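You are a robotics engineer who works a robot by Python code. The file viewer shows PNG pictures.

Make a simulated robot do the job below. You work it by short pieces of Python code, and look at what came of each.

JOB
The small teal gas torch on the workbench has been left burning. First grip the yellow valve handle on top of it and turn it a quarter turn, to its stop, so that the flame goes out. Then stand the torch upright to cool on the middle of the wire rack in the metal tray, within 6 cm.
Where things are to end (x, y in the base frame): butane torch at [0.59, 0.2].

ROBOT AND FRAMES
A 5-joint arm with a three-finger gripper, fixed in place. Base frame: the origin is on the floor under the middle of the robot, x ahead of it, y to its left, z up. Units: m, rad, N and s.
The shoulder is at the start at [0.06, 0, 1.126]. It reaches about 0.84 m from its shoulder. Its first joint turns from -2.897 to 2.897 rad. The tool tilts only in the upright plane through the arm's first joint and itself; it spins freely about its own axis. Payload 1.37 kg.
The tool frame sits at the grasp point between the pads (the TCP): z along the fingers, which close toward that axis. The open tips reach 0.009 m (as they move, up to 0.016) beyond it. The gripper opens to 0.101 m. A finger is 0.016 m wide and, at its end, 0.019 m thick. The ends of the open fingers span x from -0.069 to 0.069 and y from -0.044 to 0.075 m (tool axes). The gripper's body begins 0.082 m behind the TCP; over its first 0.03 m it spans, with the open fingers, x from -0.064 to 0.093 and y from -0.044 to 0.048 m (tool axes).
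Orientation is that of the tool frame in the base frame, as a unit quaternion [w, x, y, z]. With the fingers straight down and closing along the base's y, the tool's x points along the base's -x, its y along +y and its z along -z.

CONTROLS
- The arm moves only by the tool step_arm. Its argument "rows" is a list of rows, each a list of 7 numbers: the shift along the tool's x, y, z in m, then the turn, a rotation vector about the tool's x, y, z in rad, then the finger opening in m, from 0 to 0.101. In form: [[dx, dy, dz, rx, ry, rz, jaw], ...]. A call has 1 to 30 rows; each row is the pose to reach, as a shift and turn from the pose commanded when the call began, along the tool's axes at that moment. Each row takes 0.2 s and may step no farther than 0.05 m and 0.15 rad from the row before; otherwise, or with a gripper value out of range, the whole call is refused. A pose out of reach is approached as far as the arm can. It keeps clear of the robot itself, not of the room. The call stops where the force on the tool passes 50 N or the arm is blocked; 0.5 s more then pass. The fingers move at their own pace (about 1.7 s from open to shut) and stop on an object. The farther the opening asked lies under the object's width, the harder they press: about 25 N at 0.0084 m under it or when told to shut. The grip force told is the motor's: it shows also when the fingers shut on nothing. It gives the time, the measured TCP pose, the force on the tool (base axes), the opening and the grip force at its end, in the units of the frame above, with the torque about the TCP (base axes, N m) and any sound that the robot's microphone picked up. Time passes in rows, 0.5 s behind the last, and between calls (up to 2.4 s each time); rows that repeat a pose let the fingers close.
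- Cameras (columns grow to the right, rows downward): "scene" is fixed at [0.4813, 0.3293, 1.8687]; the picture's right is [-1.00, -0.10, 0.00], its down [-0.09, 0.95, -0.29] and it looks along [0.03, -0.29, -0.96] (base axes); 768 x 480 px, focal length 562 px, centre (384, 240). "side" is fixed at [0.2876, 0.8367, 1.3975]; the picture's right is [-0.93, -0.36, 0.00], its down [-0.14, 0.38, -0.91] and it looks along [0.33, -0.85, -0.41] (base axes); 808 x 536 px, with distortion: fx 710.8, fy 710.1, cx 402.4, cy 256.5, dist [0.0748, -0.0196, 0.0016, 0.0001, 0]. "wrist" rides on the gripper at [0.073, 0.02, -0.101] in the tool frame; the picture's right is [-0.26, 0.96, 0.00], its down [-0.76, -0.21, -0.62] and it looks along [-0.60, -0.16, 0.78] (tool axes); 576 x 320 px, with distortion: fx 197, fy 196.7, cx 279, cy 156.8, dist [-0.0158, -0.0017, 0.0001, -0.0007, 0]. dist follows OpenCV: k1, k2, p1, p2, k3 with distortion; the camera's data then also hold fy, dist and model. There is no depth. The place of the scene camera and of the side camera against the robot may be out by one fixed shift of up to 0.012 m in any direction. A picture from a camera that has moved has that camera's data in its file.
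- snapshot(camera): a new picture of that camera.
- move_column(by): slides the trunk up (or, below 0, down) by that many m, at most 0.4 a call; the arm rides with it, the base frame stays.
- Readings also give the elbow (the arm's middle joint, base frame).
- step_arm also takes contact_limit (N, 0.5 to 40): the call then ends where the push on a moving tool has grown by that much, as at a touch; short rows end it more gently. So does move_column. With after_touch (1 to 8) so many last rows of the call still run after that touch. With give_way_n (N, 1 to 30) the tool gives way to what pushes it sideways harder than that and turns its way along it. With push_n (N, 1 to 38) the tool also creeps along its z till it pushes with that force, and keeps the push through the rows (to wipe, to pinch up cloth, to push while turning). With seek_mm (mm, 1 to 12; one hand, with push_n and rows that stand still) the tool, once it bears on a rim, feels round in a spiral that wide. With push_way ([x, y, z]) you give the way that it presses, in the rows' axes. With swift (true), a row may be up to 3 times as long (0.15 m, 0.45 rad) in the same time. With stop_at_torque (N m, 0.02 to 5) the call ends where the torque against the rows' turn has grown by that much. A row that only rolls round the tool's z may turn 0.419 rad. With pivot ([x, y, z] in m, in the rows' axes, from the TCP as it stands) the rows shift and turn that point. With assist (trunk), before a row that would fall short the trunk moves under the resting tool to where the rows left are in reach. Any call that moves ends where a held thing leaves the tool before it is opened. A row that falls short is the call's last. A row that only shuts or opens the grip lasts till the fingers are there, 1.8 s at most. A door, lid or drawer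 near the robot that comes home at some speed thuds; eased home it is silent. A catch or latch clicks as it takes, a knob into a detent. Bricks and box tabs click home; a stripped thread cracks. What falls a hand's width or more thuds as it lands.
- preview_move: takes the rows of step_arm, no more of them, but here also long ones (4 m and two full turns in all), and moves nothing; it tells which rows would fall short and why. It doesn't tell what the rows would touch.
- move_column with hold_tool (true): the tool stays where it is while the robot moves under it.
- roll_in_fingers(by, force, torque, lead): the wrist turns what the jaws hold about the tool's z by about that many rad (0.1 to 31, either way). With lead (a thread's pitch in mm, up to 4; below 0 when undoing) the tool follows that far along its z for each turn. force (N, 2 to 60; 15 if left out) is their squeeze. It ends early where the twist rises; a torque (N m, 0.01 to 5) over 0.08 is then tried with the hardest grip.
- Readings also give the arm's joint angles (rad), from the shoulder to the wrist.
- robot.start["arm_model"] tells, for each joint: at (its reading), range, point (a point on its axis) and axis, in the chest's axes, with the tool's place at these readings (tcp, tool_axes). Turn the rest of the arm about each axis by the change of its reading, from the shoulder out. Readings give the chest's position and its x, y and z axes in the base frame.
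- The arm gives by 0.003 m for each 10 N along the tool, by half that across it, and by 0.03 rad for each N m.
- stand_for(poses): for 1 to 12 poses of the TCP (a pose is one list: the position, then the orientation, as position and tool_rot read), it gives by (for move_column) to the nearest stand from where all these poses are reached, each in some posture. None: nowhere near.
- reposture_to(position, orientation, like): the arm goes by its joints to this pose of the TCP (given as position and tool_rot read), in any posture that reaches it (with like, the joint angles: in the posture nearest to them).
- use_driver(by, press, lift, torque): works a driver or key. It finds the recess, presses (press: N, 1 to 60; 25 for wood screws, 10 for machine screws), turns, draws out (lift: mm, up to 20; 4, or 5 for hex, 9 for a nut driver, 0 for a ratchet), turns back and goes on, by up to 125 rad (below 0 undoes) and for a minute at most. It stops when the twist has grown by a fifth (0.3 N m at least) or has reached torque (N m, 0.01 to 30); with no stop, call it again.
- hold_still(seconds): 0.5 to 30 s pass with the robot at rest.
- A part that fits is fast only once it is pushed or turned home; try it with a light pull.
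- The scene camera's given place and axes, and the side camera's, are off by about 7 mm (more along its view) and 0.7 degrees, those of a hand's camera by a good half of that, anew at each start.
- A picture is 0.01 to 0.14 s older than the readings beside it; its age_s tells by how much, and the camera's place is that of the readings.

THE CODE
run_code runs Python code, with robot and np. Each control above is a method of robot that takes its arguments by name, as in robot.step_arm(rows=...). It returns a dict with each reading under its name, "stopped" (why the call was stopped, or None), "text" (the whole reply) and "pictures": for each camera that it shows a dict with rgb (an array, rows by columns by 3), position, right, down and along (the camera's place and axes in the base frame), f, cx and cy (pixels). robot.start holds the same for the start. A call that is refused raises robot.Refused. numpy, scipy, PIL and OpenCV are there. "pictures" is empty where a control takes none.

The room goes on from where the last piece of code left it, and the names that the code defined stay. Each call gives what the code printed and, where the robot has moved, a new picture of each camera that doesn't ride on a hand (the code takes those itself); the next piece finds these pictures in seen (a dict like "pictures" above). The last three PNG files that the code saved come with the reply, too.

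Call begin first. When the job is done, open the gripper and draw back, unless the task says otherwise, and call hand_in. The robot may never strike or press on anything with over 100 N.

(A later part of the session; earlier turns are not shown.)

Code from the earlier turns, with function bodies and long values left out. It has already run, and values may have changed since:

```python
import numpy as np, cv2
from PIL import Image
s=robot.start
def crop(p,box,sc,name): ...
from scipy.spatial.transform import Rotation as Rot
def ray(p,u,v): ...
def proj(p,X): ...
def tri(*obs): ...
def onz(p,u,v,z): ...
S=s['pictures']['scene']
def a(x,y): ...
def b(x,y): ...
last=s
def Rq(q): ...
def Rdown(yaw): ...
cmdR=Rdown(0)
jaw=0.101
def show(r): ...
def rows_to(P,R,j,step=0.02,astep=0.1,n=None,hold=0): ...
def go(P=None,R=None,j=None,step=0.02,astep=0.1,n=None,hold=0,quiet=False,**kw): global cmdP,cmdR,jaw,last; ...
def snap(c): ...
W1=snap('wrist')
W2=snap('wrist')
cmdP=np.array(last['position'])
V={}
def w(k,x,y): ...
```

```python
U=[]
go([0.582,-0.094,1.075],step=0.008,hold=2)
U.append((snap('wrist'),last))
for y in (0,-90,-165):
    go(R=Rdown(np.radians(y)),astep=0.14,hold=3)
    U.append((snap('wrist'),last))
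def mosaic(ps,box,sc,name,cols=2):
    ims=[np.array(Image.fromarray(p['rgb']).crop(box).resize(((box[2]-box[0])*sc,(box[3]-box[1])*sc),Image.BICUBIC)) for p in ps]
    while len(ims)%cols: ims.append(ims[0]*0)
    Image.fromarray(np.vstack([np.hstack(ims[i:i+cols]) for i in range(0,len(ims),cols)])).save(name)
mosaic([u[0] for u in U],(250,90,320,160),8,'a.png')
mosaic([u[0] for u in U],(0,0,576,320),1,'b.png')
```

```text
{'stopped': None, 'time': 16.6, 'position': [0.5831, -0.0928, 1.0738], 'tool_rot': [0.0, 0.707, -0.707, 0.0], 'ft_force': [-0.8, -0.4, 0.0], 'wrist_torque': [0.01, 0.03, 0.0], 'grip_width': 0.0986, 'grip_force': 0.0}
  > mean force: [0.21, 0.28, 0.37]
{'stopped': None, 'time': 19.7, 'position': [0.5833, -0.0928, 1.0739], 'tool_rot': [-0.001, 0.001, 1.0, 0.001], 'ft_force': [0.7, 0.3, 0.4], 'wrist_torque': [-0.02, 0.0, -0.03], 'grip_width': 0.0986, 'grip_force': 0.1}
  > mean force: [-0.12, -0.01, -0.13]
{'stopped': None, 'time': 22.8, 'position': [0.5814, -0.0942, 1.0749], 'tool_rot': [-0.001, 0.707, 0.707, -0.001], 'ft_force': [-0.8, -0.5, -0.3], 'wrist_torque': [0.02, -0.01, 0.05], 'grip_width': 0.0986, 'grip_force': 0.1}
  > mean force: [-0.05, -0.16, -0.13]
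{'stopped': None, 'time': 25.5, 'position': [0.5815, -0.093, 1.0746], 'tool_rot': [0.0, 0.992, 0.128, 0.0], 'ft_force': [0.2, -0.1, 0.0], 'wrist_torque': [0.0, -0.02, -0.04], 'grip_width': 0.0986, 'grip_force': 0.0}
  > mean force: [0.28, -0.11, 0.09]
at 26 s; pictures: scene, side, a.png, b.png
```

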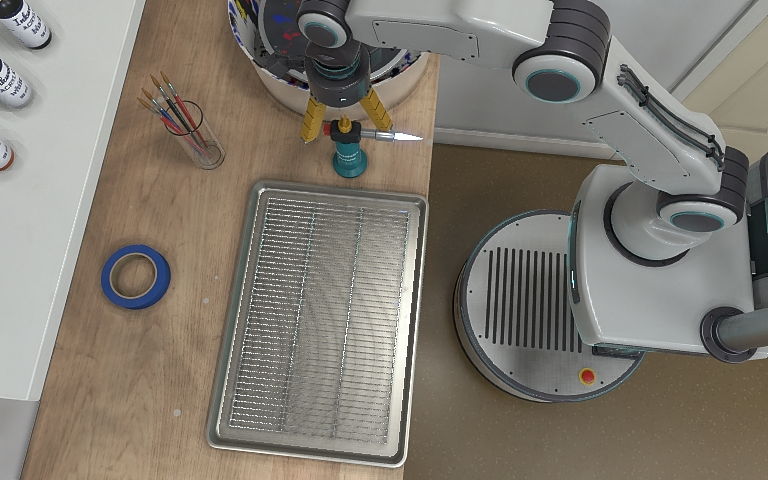

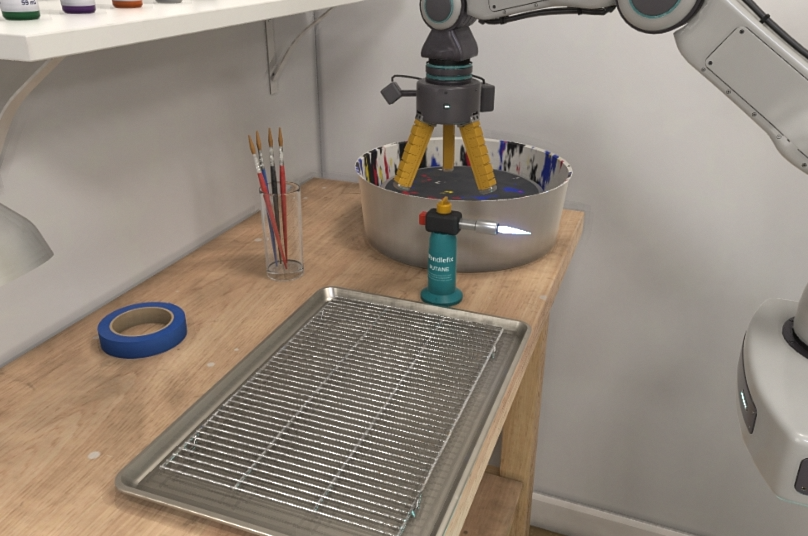

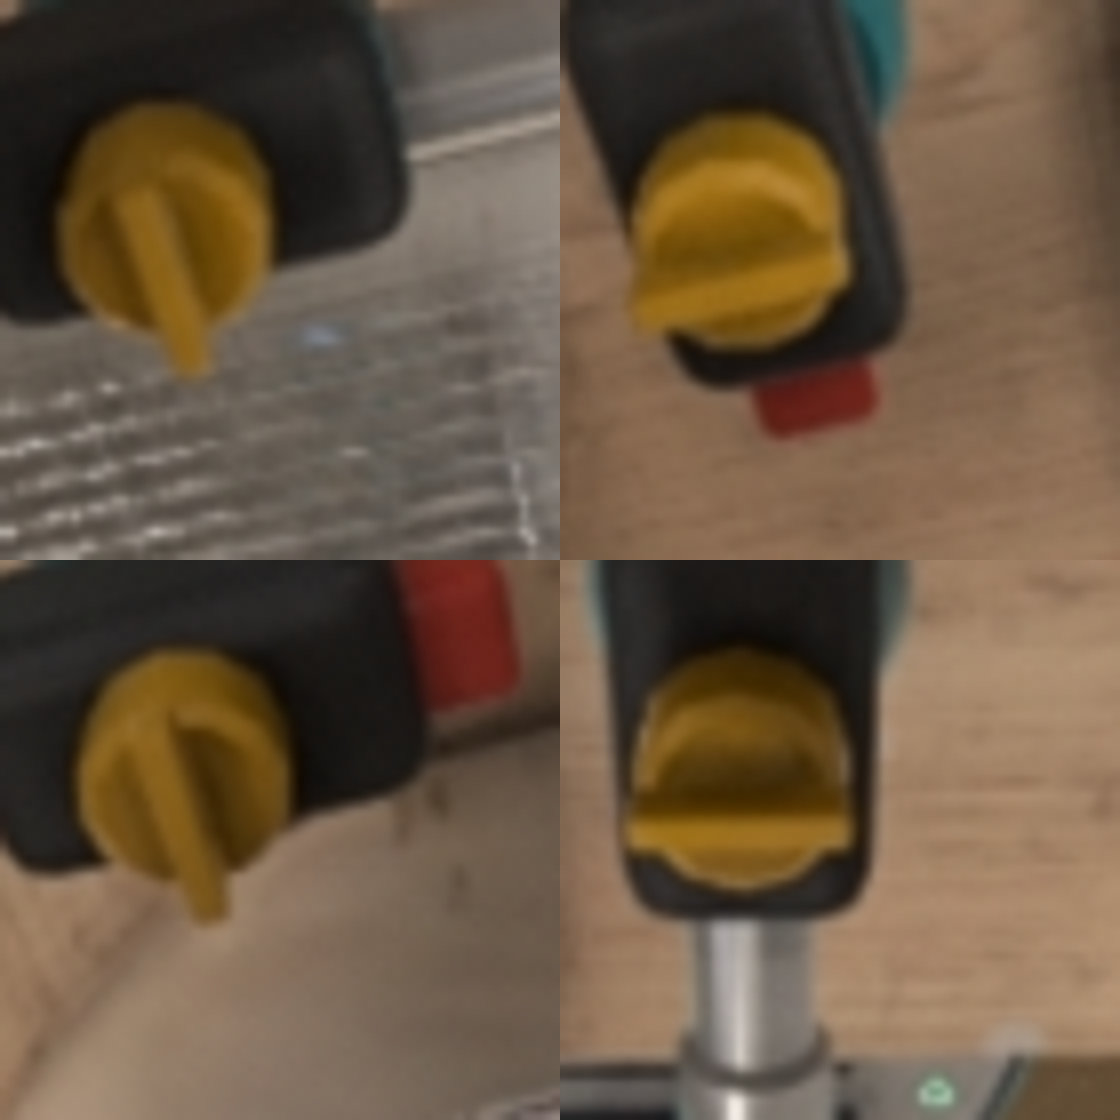

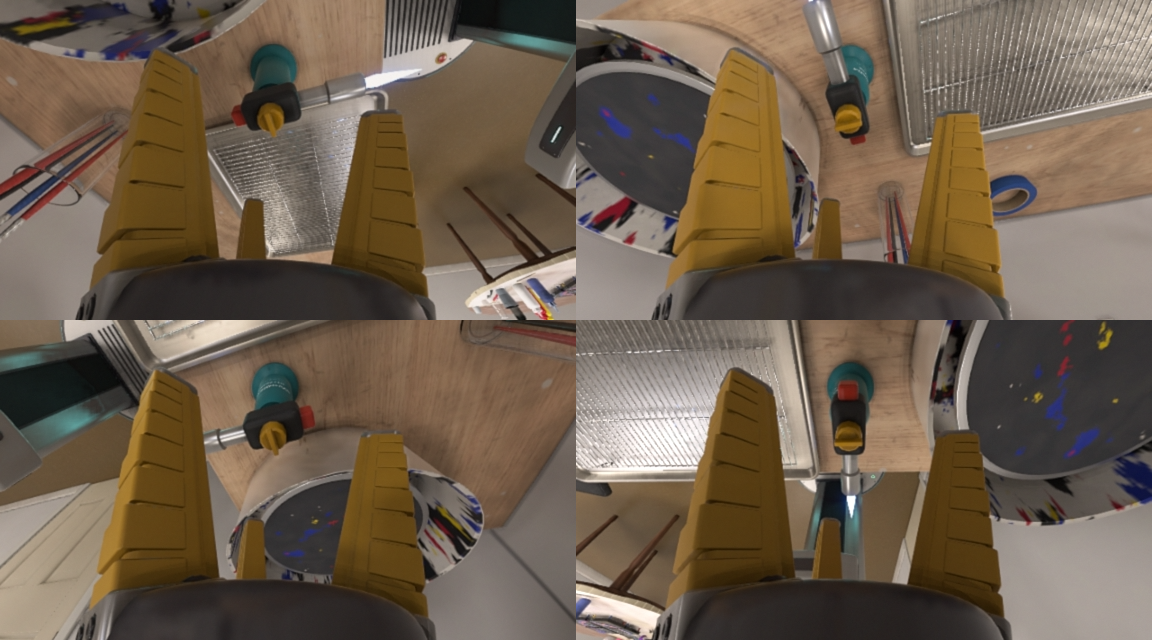

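```python
from scipy.optimize import least_squares
# nominal mount
p0,r0=U[1]
Rt=Rq(r0['tool_rot']);camT=Rt.inv().apply(p0['position']-np.array(r0['position']))
camR=Rt.inv().as_matrix()@np.stack([p0['right'],p0['down'],p0['along']],1)
print(camT,camR)
def wcam(P,R,x=np.zeros(6)):
    M=R.as_matrix()@camR@Rot.from_rotvec(x[3:]).as_matrix()
    q=dict(p0);q.update(position=np.array(P)+R.apply(camT+x[:3]),right=M[:,0],down=M[:,1],along=M[:,2]);return q
off=np.array([0.0001,0.0011,-0.001])
views=[([.588,-.116,1.085],0),([.588,-.116,1.085],-90),([.588,-.116,1.085],90)]+[([.582,-.094,1.075],y) for y in(90,0,-90,-165)]
views=[(np.array(P)+off,Rdown(np.radians(y))) for P,y in views]+[(np.array([.5896,-.1193,1.1504]),Rdown(0))]
meas=[V[0][1],V[-90][1],V[90][1]]+[u[1] for u in U]
f1=lambda x,y:(230+x/8-.5,50+y/8-.5)
f2=lambda x,y:(250+(x%560)/8-.5,90+(y%560)/8-.5)
obs=[(0,0,f1(432,502)),(1,0,f1(254,466)),(2,0,f1(421,636)),(3,0,f2(131,195)),(4,0,f2(636,312)),(5,0,f2(211,920)),(6,0,f2(852,831)),
(0,1,f1(642,450)),(1,1,f1(190,275)),(2,1,f1(464,792)),(3,1,f2(194,375)),(4,1,f2(847,265)),(5,1,f2(148,732)),(6,1,f2(630,831)),
(0,2,f1(530,442)),(1,2,f1(226,335)),(2,2,f1(441,668)),(3,2,f2(164,242)),(4,2,f2(738,252)),(5,2,f2(184,792)),(6,2,f2(742,793)),(7,2,(591/2-.5,151/2-.5)),
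(2,3,f1(417,238)),(3,3,(273.5,65)),(5,3,(275,384-320)),(6,3,(851-576,383-320)),(7,3,(579/2-.5,95/2-.5))]
for mode in('cmd','meas'):
    vv=views if mode=='cmd' else [(np.array(m['position']),Rq(m['tool_rot'])) for m in meas]+views[-1:]
    def res(x):
        r=[]
        for vi,k,uv in obs: r+=list((proj(wcam(*vv[vi],x[:6]),x[6+3*k:9+3*k])[0]-uv)/(0.6 if k<3 else 1.2))
        return np.r_[r,x[:3]/0.003,x[3:6]/0.007]
    x0=np.r_[np.zeros(6),.582,-.105,1.04,.582,-.085,1.04,.582,-.095,1.03,.582,-.095,.88]
    o=least_squares(res,x0,x_scale=0.001);cov=np.linalg.inv(o.jac.T@o.jac)
    print(mode,o.cost,o.x[:6].round(4));print(o.x[6:].reshape(-1,3).round(4));print(np.sqrt(np.diag(cov))[6:].round(4))
    if mode=='cmd':wx=o.x[:6]
```

```text
[ 0.07434467  0.02025577 -0.1020111 ] [[-0.26487527 -0.75707752 -0.59720245]
 [ 0.96432828 -0.20634709 -0.16597837]
 [ 0.00239645 -0.61993042  0.78467592]]
cmd 42.34929278446178 [ 0.0003  0.0062 -0.     -0.0067  0.0036  0.    ]
[[ 0.5831 -0.1035  1.0362]
 [ 0.5833 -0.0819  1.0365]
 [ 0.5831 -0.0929  1.0273]
 [ 0.5841 -0.0919  0.8505]]
[0.0002 0.0002 0.0033 0.0002 0.0003 0.0033 0.0002 0.0002 0.0033 0.0008
 0.0009 0.0067]
meas 41.85631132723601 [-0.0033  0.0041 -0.0006 -0.0068  0.0095  0.0003]
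[[ 0.5833 -0.1031  1.045 ]
 [ 0.5833 -0.0828  1.0454]
 [ 0.5833 -0.0932  1.0368]
 [ 0.5841 -0.0928  0.8714]]
[0.0002 0.0002 0.0033 0.0002 0.0003 0.0033 0.0002 0.0002 0.0033 0.0008
 0.0008 0.0064]
at 26 s; pictures: none, as the robot has not moved
```

```python
K=np.array([0.5832,-0.0930])
go([K[0]-off[0],K[1]-off[1],1.072],R=Rdown(np.radians(-60)),astep=0.14,hold=1)
go(j=0.021,n=1,hold=3)
sd=snap('side');sc=snap('scene');wr=snap('wrist')
crop(sd,(405,130,495,250),9,'a.png')
crop(wr,(180,40,380,240),5,'b.png')
crop(sc,(300,80,390,160),10,'c.png')
```

```text
{'stopped': None, 'time': 28.7, 'position': [0.5815, -0.0922, 1.0724], 'tool_rot': [-0.001, 0.499, 0.867, -0.001], 'ft_force': [0.8, -0.3, -0.4], 'wrist_torque': [-0.03, 0.01, 0.05], 'grip_width': 0.0986, 'grip_force': 0.2}
{'stopped': None, 'time': 30.8, 'position': [0.5815, -0.0918, 1.0726], 'tool_rot': [0.001, 0.498, 0.867, -0.001], 'ft_force': [0.2, -0.5, -0.9], 'wrist_torque': [0.02, 0.0, 0.03], 'grip_width': 0.0205, 'grip_force': 3.4}
  > mean force: [0.12, 0.04, -0.12]
at 31 s; pictures: scene, side, a.png, b.png, c.png
```

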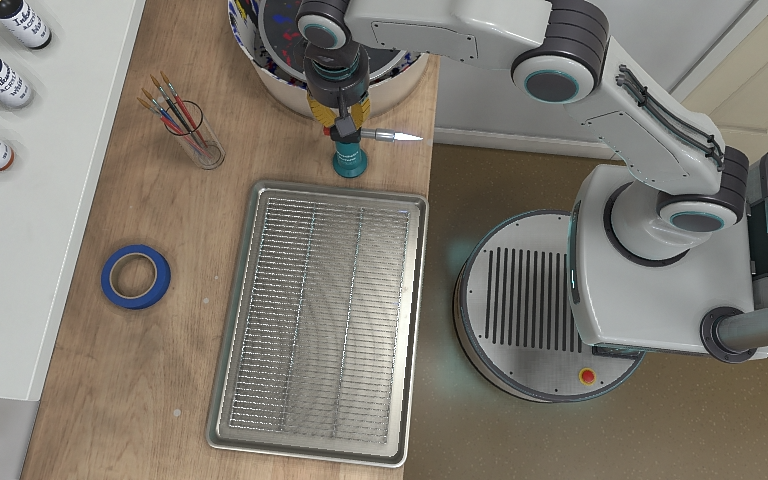

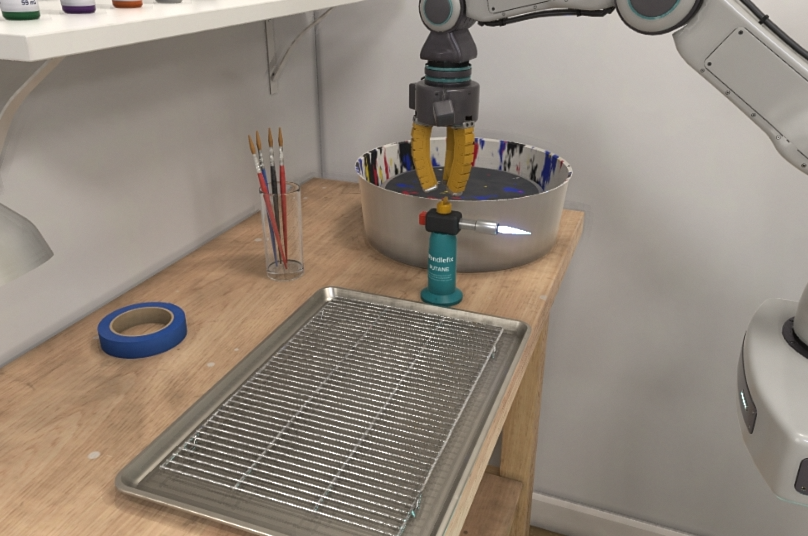

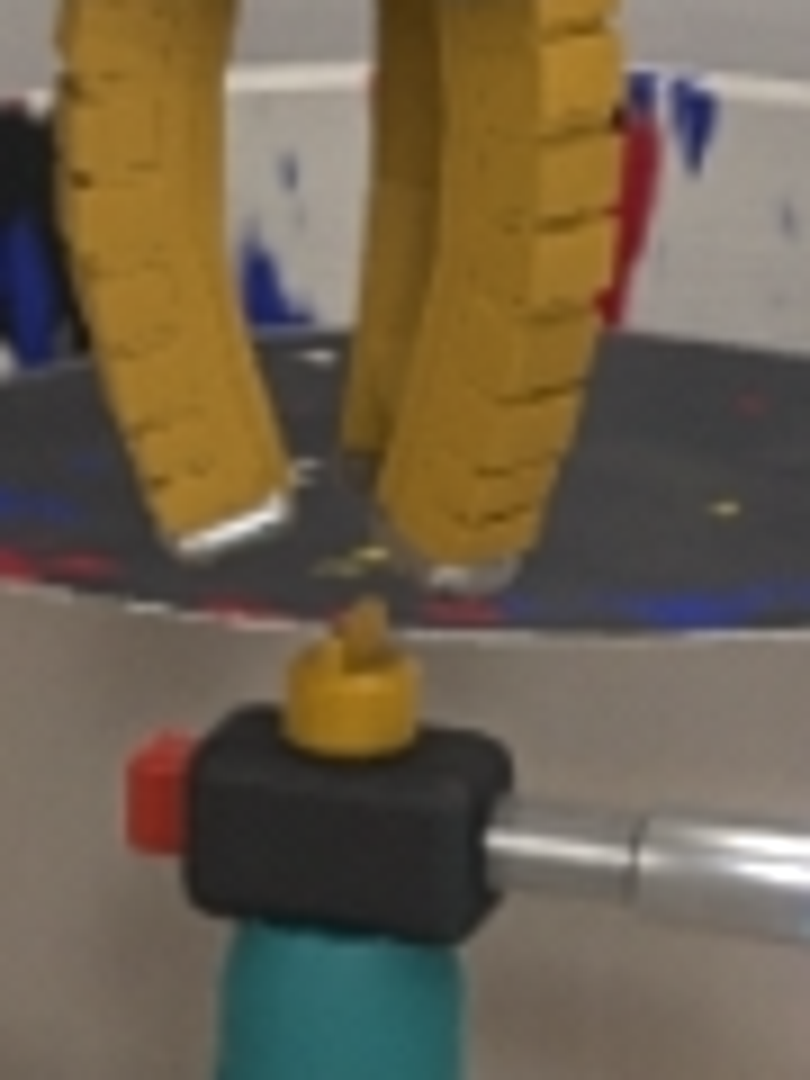

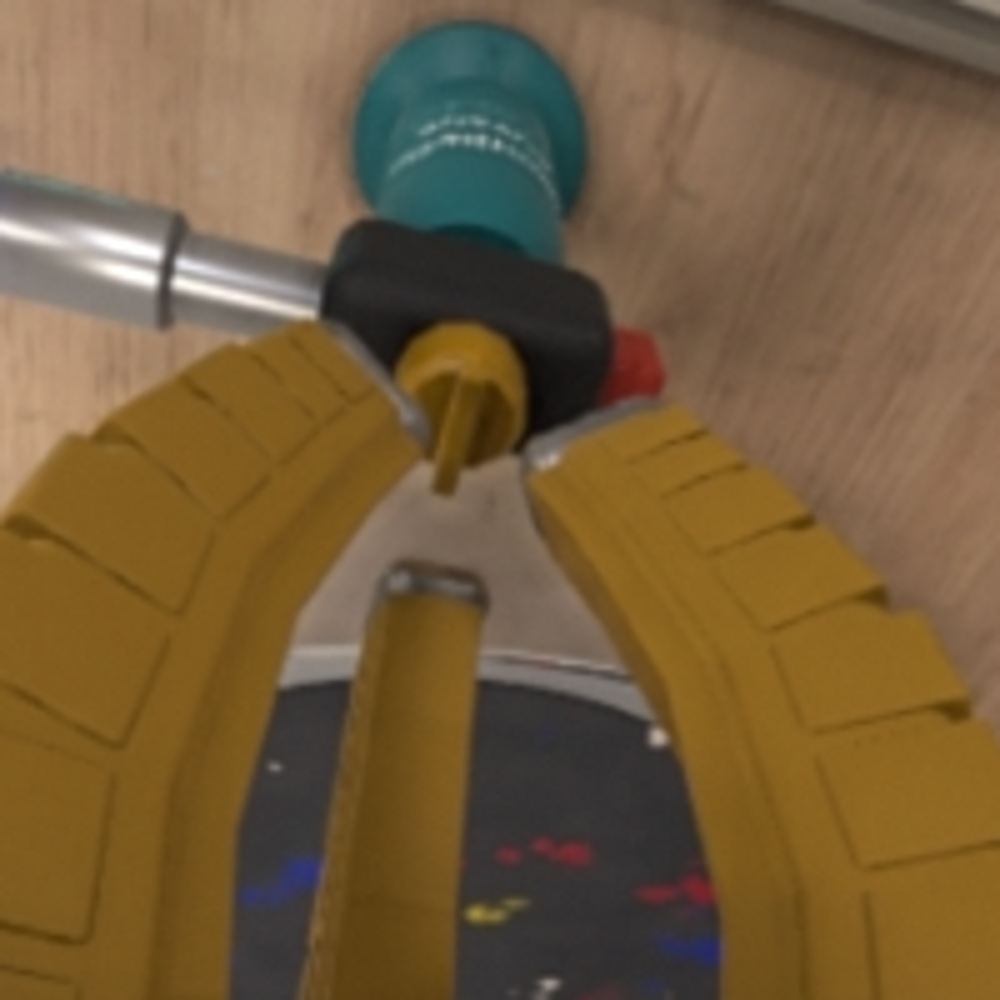

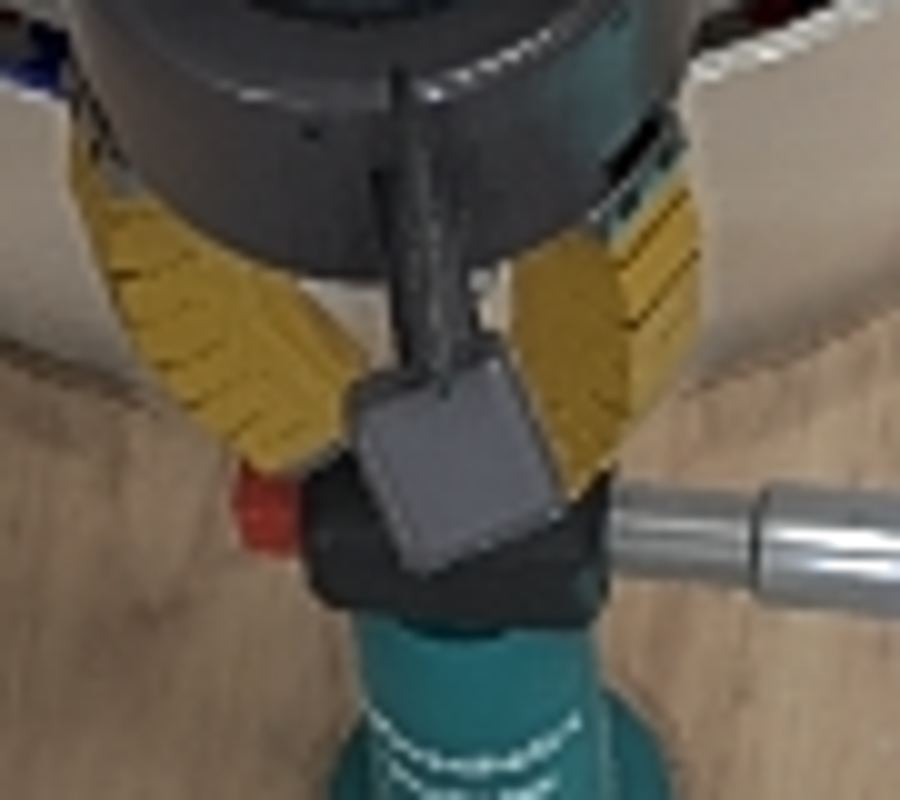

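```python
def look(sb=(405,150,495,250),wb=(205,70,345,210)):
    global sd,wr
    sd=snap('side');wr=snap('wrist')
    crop(sd,sb,10,'a.png');crop(wr,wb,7,'b.png')
go(j=0.032,n=1,hold=2)
go([cmdP[0],cmdP[1],1.044],step=0.003,contact_limit=3,hold=2)
look()
```

```text
{'stopped': None, 'time': 31.8, 'position': [0.582, -0.0924, 1.0723], 'tool_rot': [0.001, 0.498, 0.867, -0.001], 'ft_force': [1.0, 0.4, 0.7], 'wrist_torque': [0.0, -0.01, -0.01], 'grip_width': 0.0308, 'grip_force': 3.4}
  > mean force: [-0.16, -0.28, -0.17]
{'stopped': None, 'time': 34.4, 'position': [0.583, -0.0923, 1.0432], 'tool_rot': [0.0, 0.498, 0.867, 0.0], 'ft_force': [0.4, -0.3, 0.2], 'wrist_torque': [-0.02, -0.01, 0.01], 'grip_width': 0.0308, 'grip_force': 3.8}
  > mean force: [0.29, 0.03, 0.23]
at 34 s; pictures: scene, side, a.png, b.png
```

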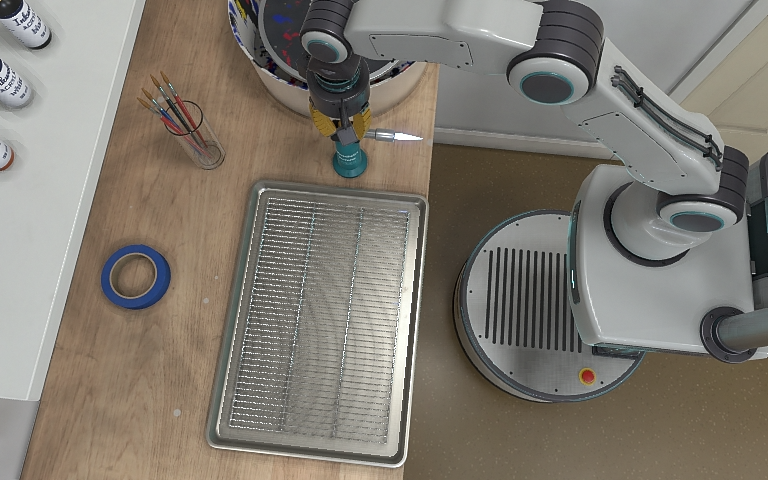

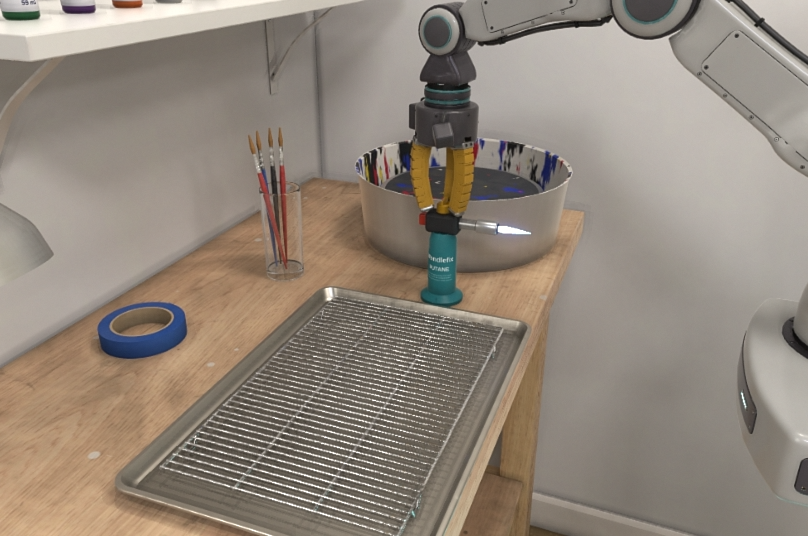

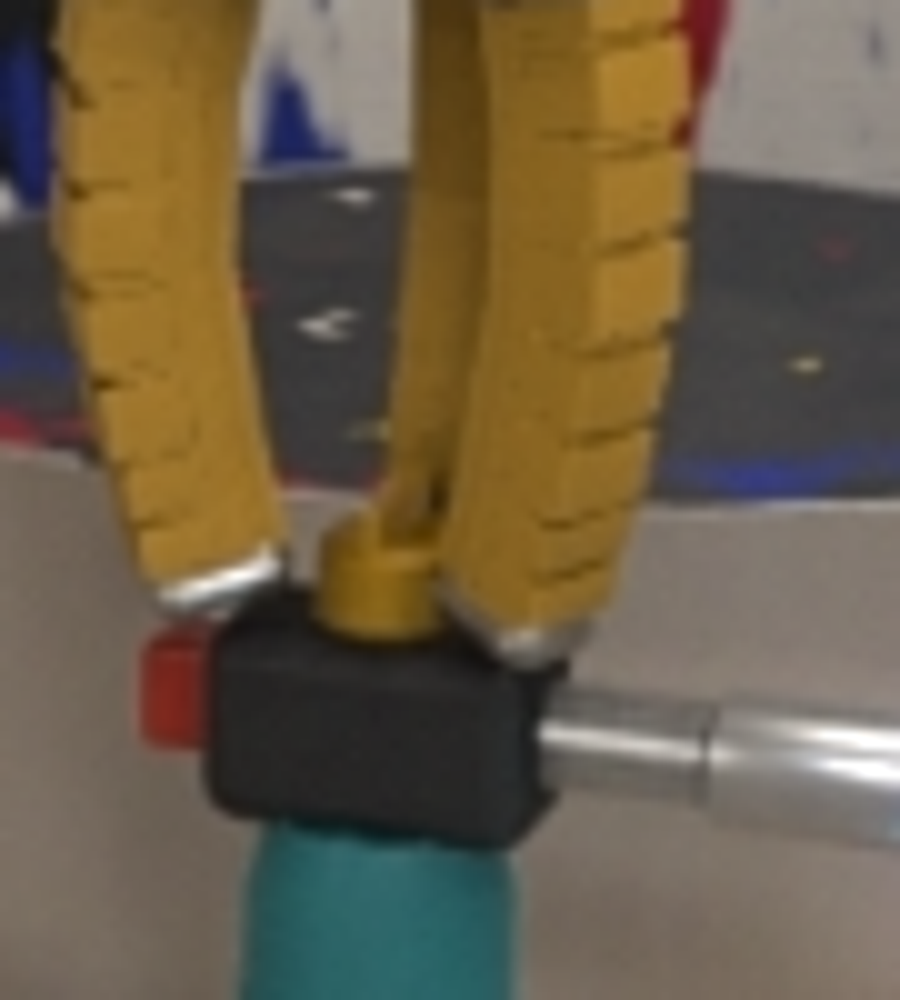

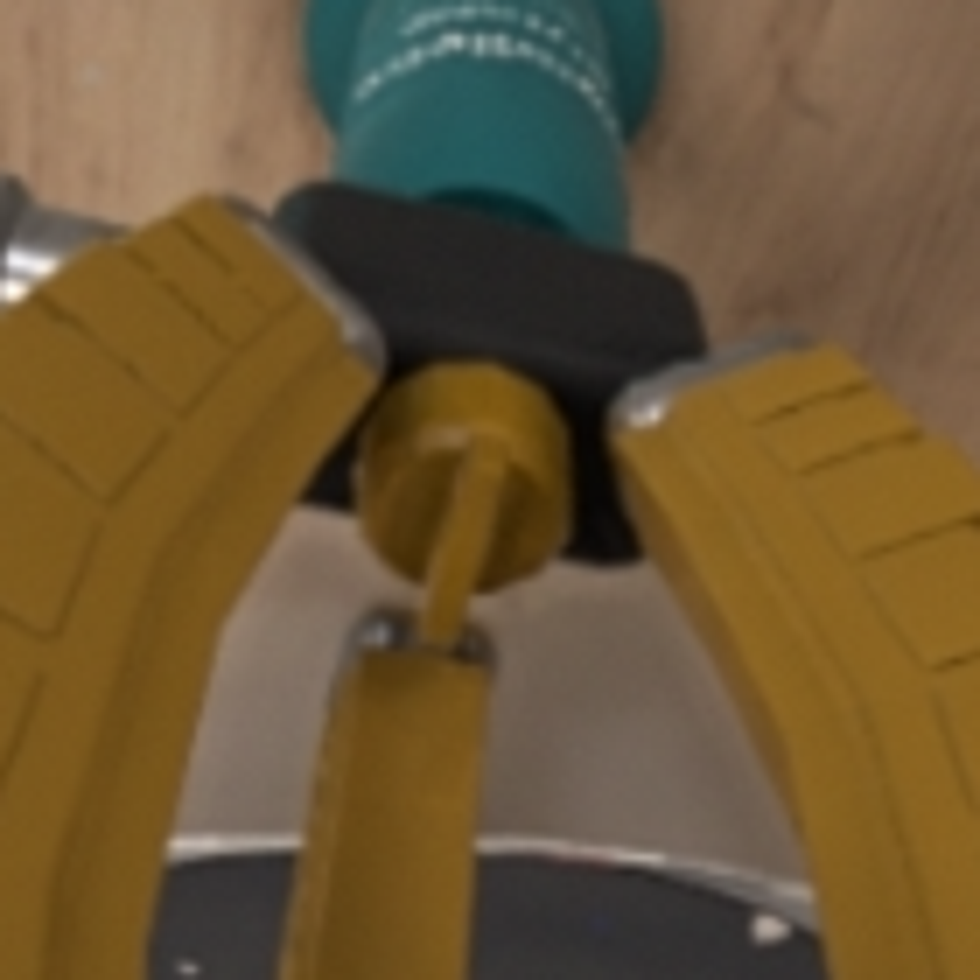

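```python
P0=cmdP.copy()
go([cmdP[0],cmdP[1],1.0395],step=0.0007,contact_limit=2,hold=3)
print(cmdP)
look()
```

```text
{'stopped': None, 'time': 36.6, 'position': [0.5836, -0.0932, 1.0407], 'tool_rot': [0.001, 0.498, 0.867, -0.001], 'ft_force': [1.0, 0.8, 0.6], 'wrist_torque': [-0.02, -0.03, -0.03], 'grip_width': 0.0308, 'grip_force': 4.1}
  > mean force: [-0.22, -0.08, 0.06]
[ 0.5831 -0.0941  1.0395]
at 37 s; pictures: scene, side, a.png, b.png
```

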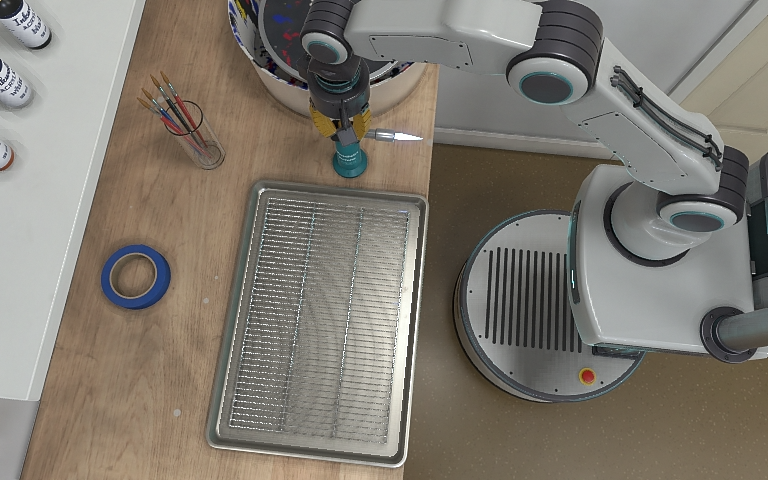

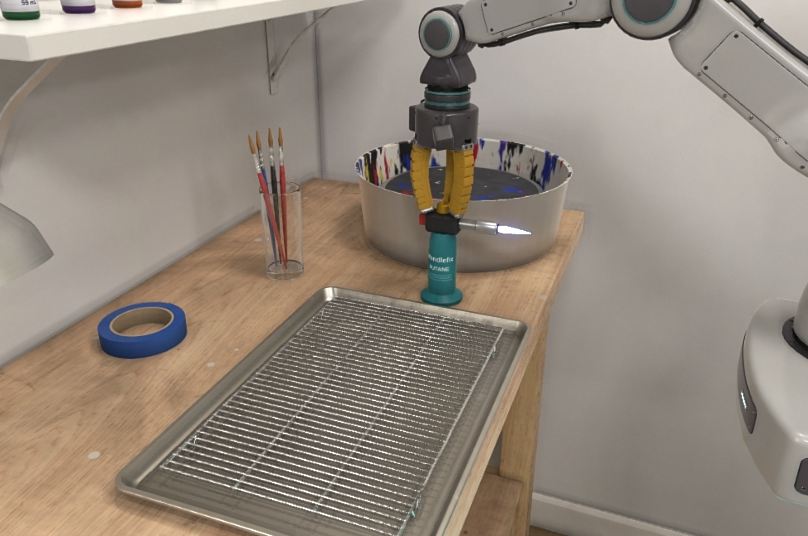

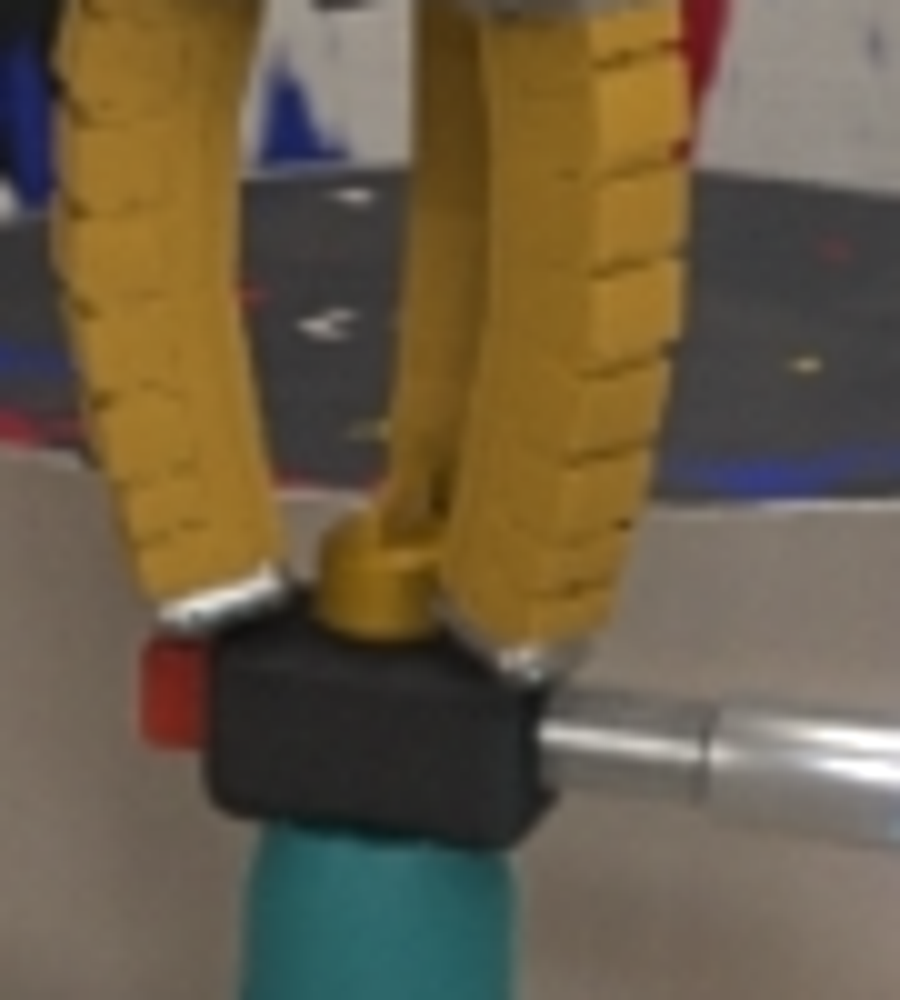

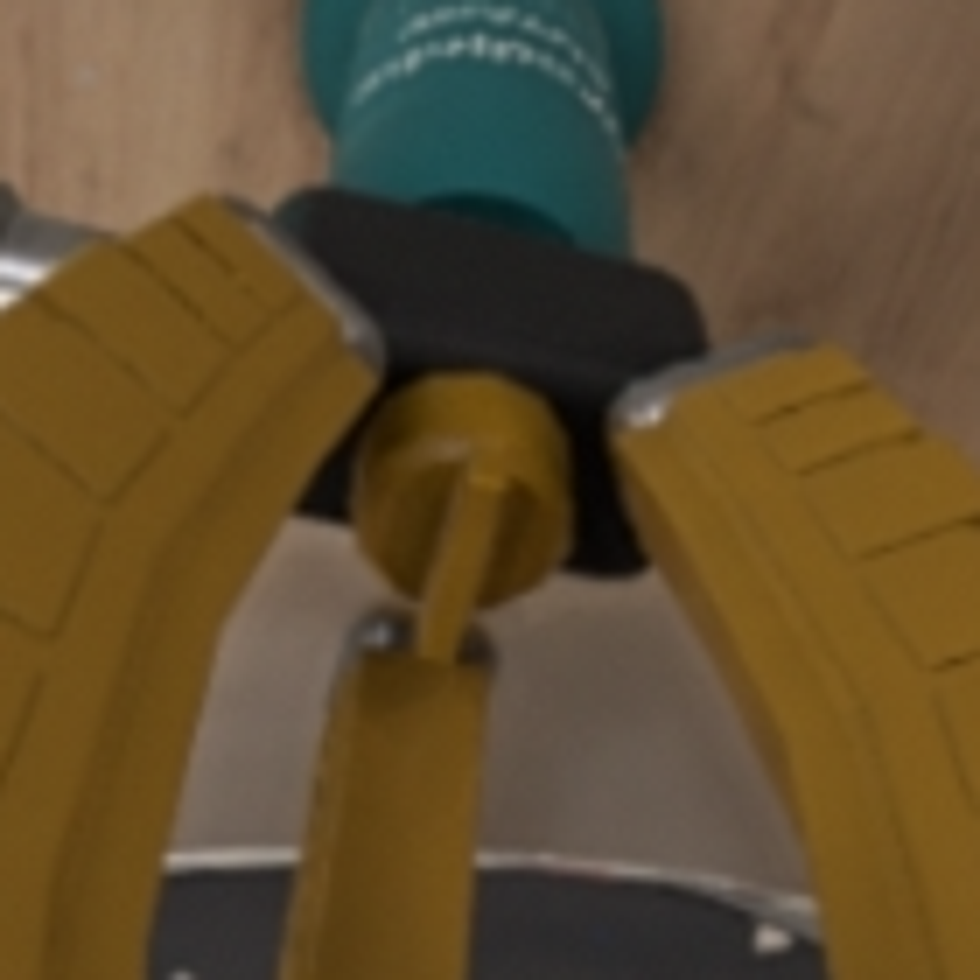

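```python
go(j=0.023,n=1,hold=2)
go(j=0.018,n=1,hold=3)
go(j=0.014,n=1,hold=3)
look()
```

```text
{'stopped': None, 'time': 37.8, 'position': [0.5835, -0.0933, 1.0403], 'tool_rot': [0.0, 0.498, 0.867, 0.0], 'ft_force': [-0.8, -0.6, 0.4], 'wrist_torque': [-0.02, 0.0, -0.01], 'grip_width': 0.0223, 'grip_force': 4.5}
  > mean force: [0.02, 0.01, -0.03]
{'stopped': None, 'time': 39.2, 'position': [0.5838, -0.0937, 1.0404], 'tool_rot': [0.0, 0.498, 0.867, 0.0], 'ft_force': [-0.4, 0.0, 0.6], 'wrist_torque': [0.01, -0.01, 0.0], 'grip_width': 0.019, 'grip_force': 7.8}
  > mean force: [-0.11, 0.23, 0.61]
{'stopped': None, 'time': 40.6, 'position': [0.584, -0.093, 1.0409], 'tool_rot': [0.0, 0.498, 0.867, 0.0], 'ft_force': [-0.7, -0.4, 0.9], 'wrist_torque': [-0.03, -0.01, -0.04], 'grip_width': 0.0164, 'grip_force': 15.4}
  > mean force: [-0.31, -0.47, 1.05]
at 41 s; pictures: scene, side, a.png, b.png
```

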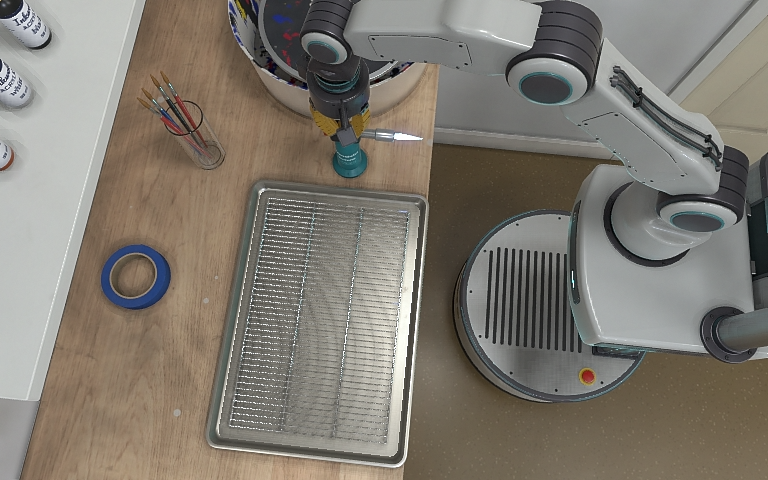

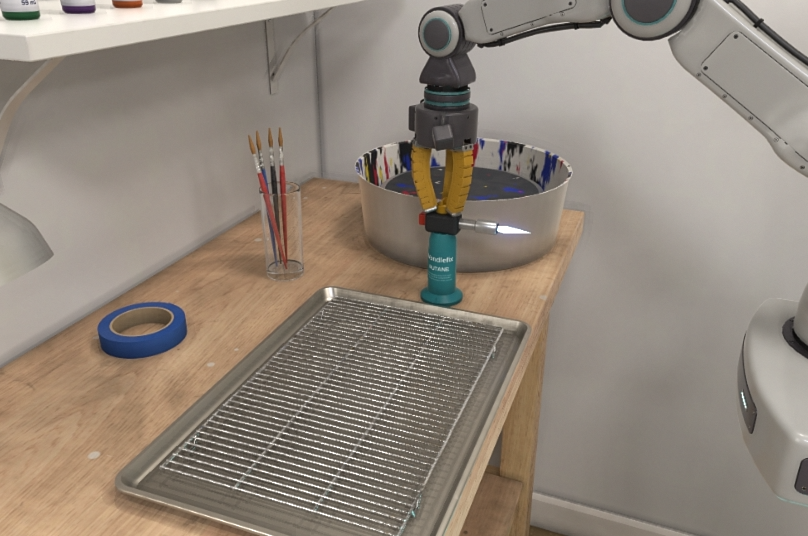

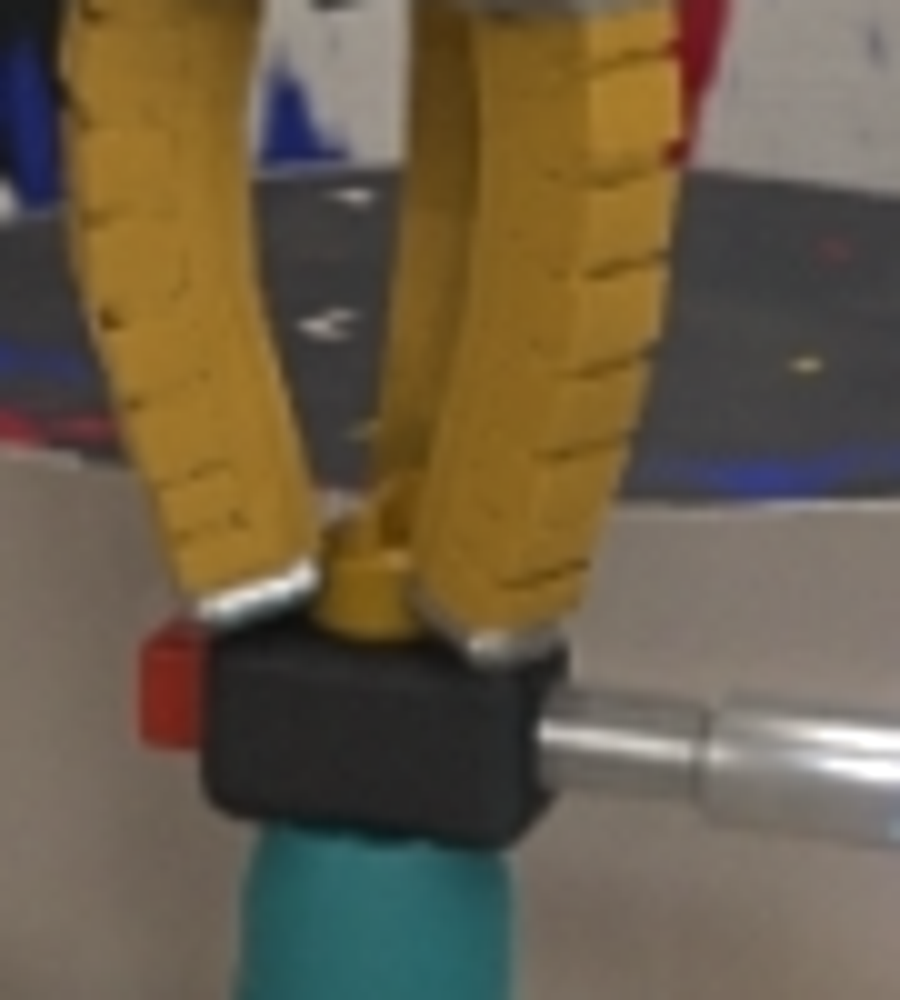

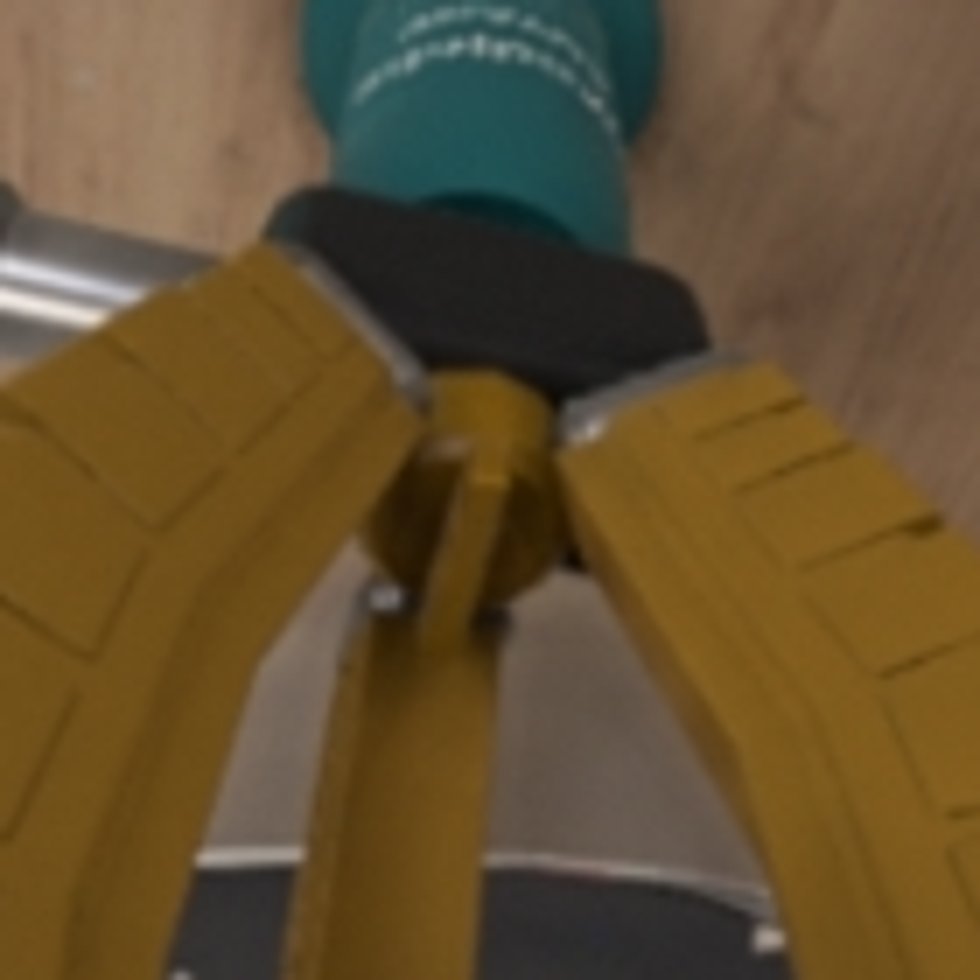

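```python
go(R=Rdown(np.radians(-72)),astep=0.035,hold=3)
look(sb=(405,170,545,310),wb=(185,30,365,210))
crop(sd,(405,170,545,310),6,'a.png');crop(wr,(185,30,365,210),5,'b.png')
```

```text
{'stopped': None, 'time': 42.5, 'position': [0.5818, -0.0939, 1.0401], 'tool_rot': [0.001, 0.587, 0.809, -0.001], 'ft_force': [0.6, -0.5, 1.9], 'wrist_torque': [0.0, -0.01, 0.0], 'grip_width': 0.0164, 'grip_force': 15.9}
  > mean force: [-0.14, -0.42, 3.04]
at 43 s; pictures: scene, side, a.png, b.png
```

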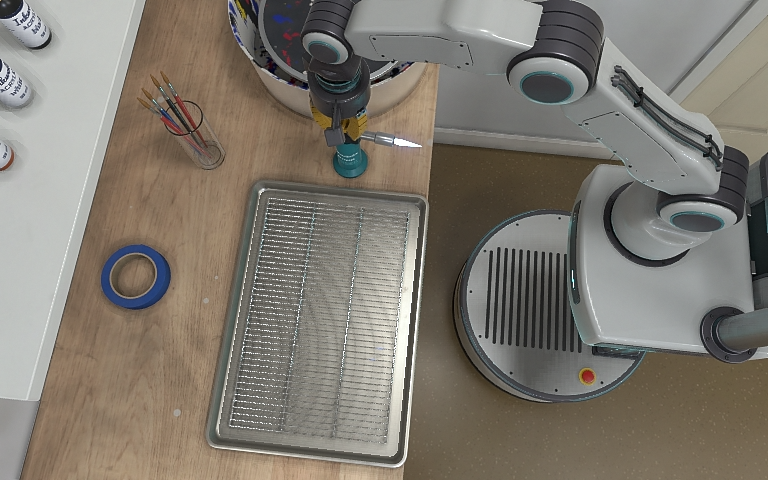

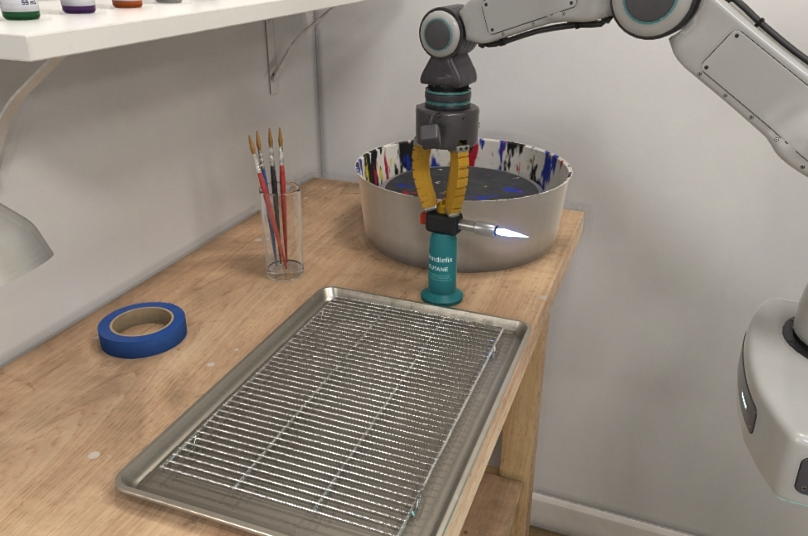

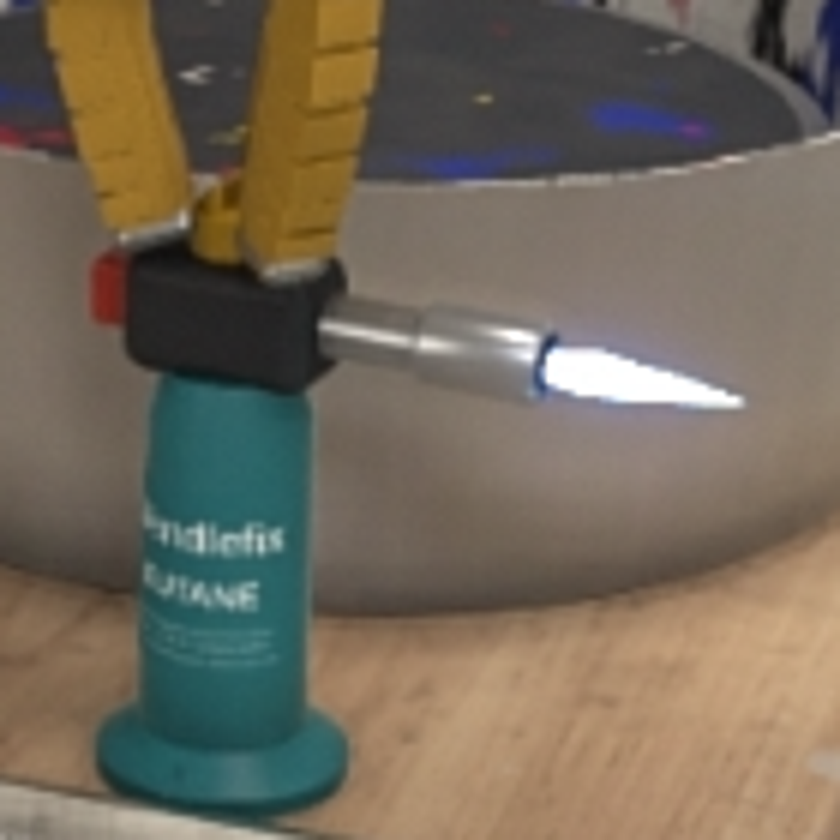

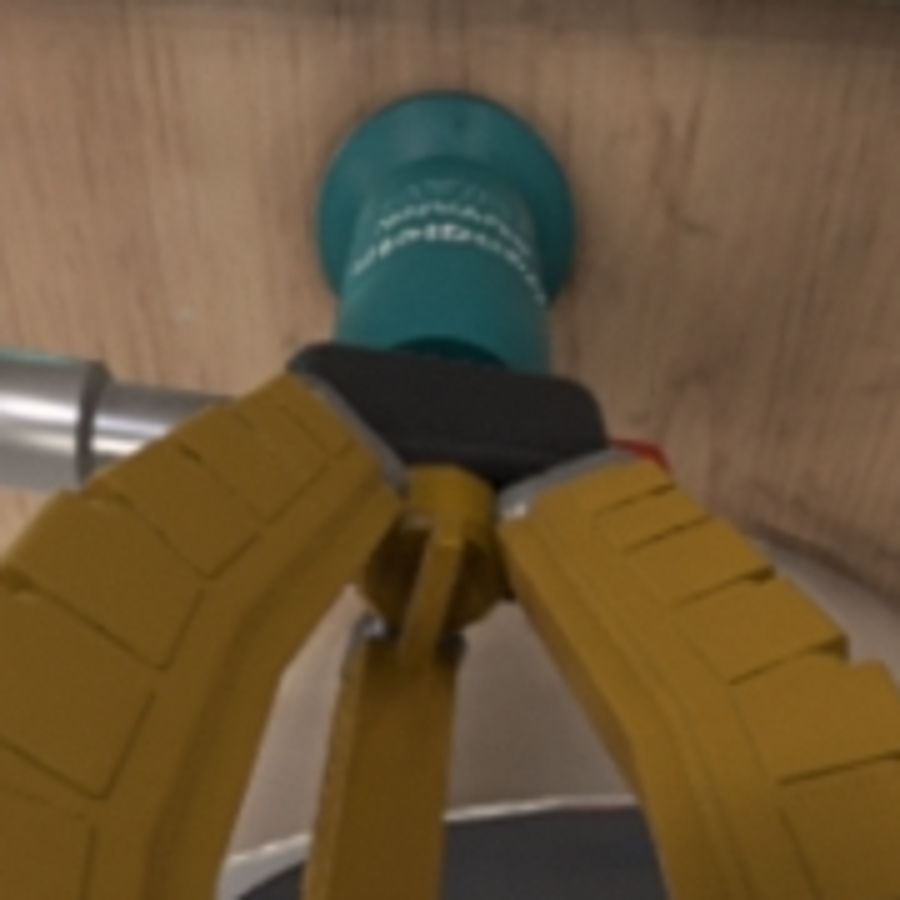

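```python
def flame(p):
    im=p['rgb'].astype(int);sub=im[100:190,385:440]
    m=(sub.min(2)>235);ys,xs=np.nonzero(m)
    if len(xs)<3:return None
    return (round(xs.mean()+385,2),round(ys.mean()+100,2),len(xs))
def nozang(p):
    f=flame(p)
    if f is None:return None
    X=onz(p,f[0],f[1],1.014);k=onz(S,349.5,131.5,1.014)
    return round(np.degrees(np.arctan2(X[1]-k[1],-(X[0]-k[0]))),1),f
print(nozang(S),nozang(seen['scene']))
ws=[wr]
for y in(-66,-60,-52):
    go(R=Rdown(np.radians(y)),astep=0.035,hold=3)
    print(y,nozang(snap('scene')));ws.append(snap('wrist'))
mosaic(ws,(215,70,335,190),5,'a.png')
```

```text
(np.float64(0.2), (np.float64(403.32), np.float64(136.39), 141)) (np.float64(7.4), (np.float64(403.18), np.float64(142.59), 134))
{'stopped': None, 'time': 43.8, 'position': [0.583, -0.0917, 1.0394], 'tool_rot': [0.001, 0.546, 0.838, -0.001], 'ft_force': [0.2, -0.7, 2.2], 'wrist_torque': [0.04, 0.0, -0.01], 'grip_width': 0.0164, 'grip_force': 15.4}
  > mean force: [0.31, -0.45, 0.99]
-66 (np.float64(5.9), (np.float64(403.31), np.float64(141.33), 131))
{'stopped': None, 'time': 45.1, 'position': [0.5828, -0.0926, 1.0403], 'tool_rot': [-0.001, 0.5, 0.866, 0.0], 'ft_force': [-0.3, 0.5, 2.7], 'wrist_torque': [-0.04, 0.02, -0.03], 'grip_width': 0.0164, 'grip_force': 15.9}
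  > mean force: [-0.62, 0.07, 2.05]
-60 (np.float64(0.6), (np.float64(404.3), np.float64(136.79), 131))
{'stopped': None, 'time': 46.6, 'position': [0.5827, -0.0921, 1.0403], 'tool_rot': [0.002, 0.439, 0.899, 0.0], 'ft_force': [-0.3, 1.0, 3.7], 'wrist_torque': [0.05, 0.02, -0.02], 'grip_width': 0.0166, 'grip_force': 16.4}
  > mean force: [-0.12, 0.73, 3.39]
-52 (np.float64(-7.7), (np.float64(404.82), np.float64(129.56), 125))
at 47 s; pictures: scene, side, a.png
```

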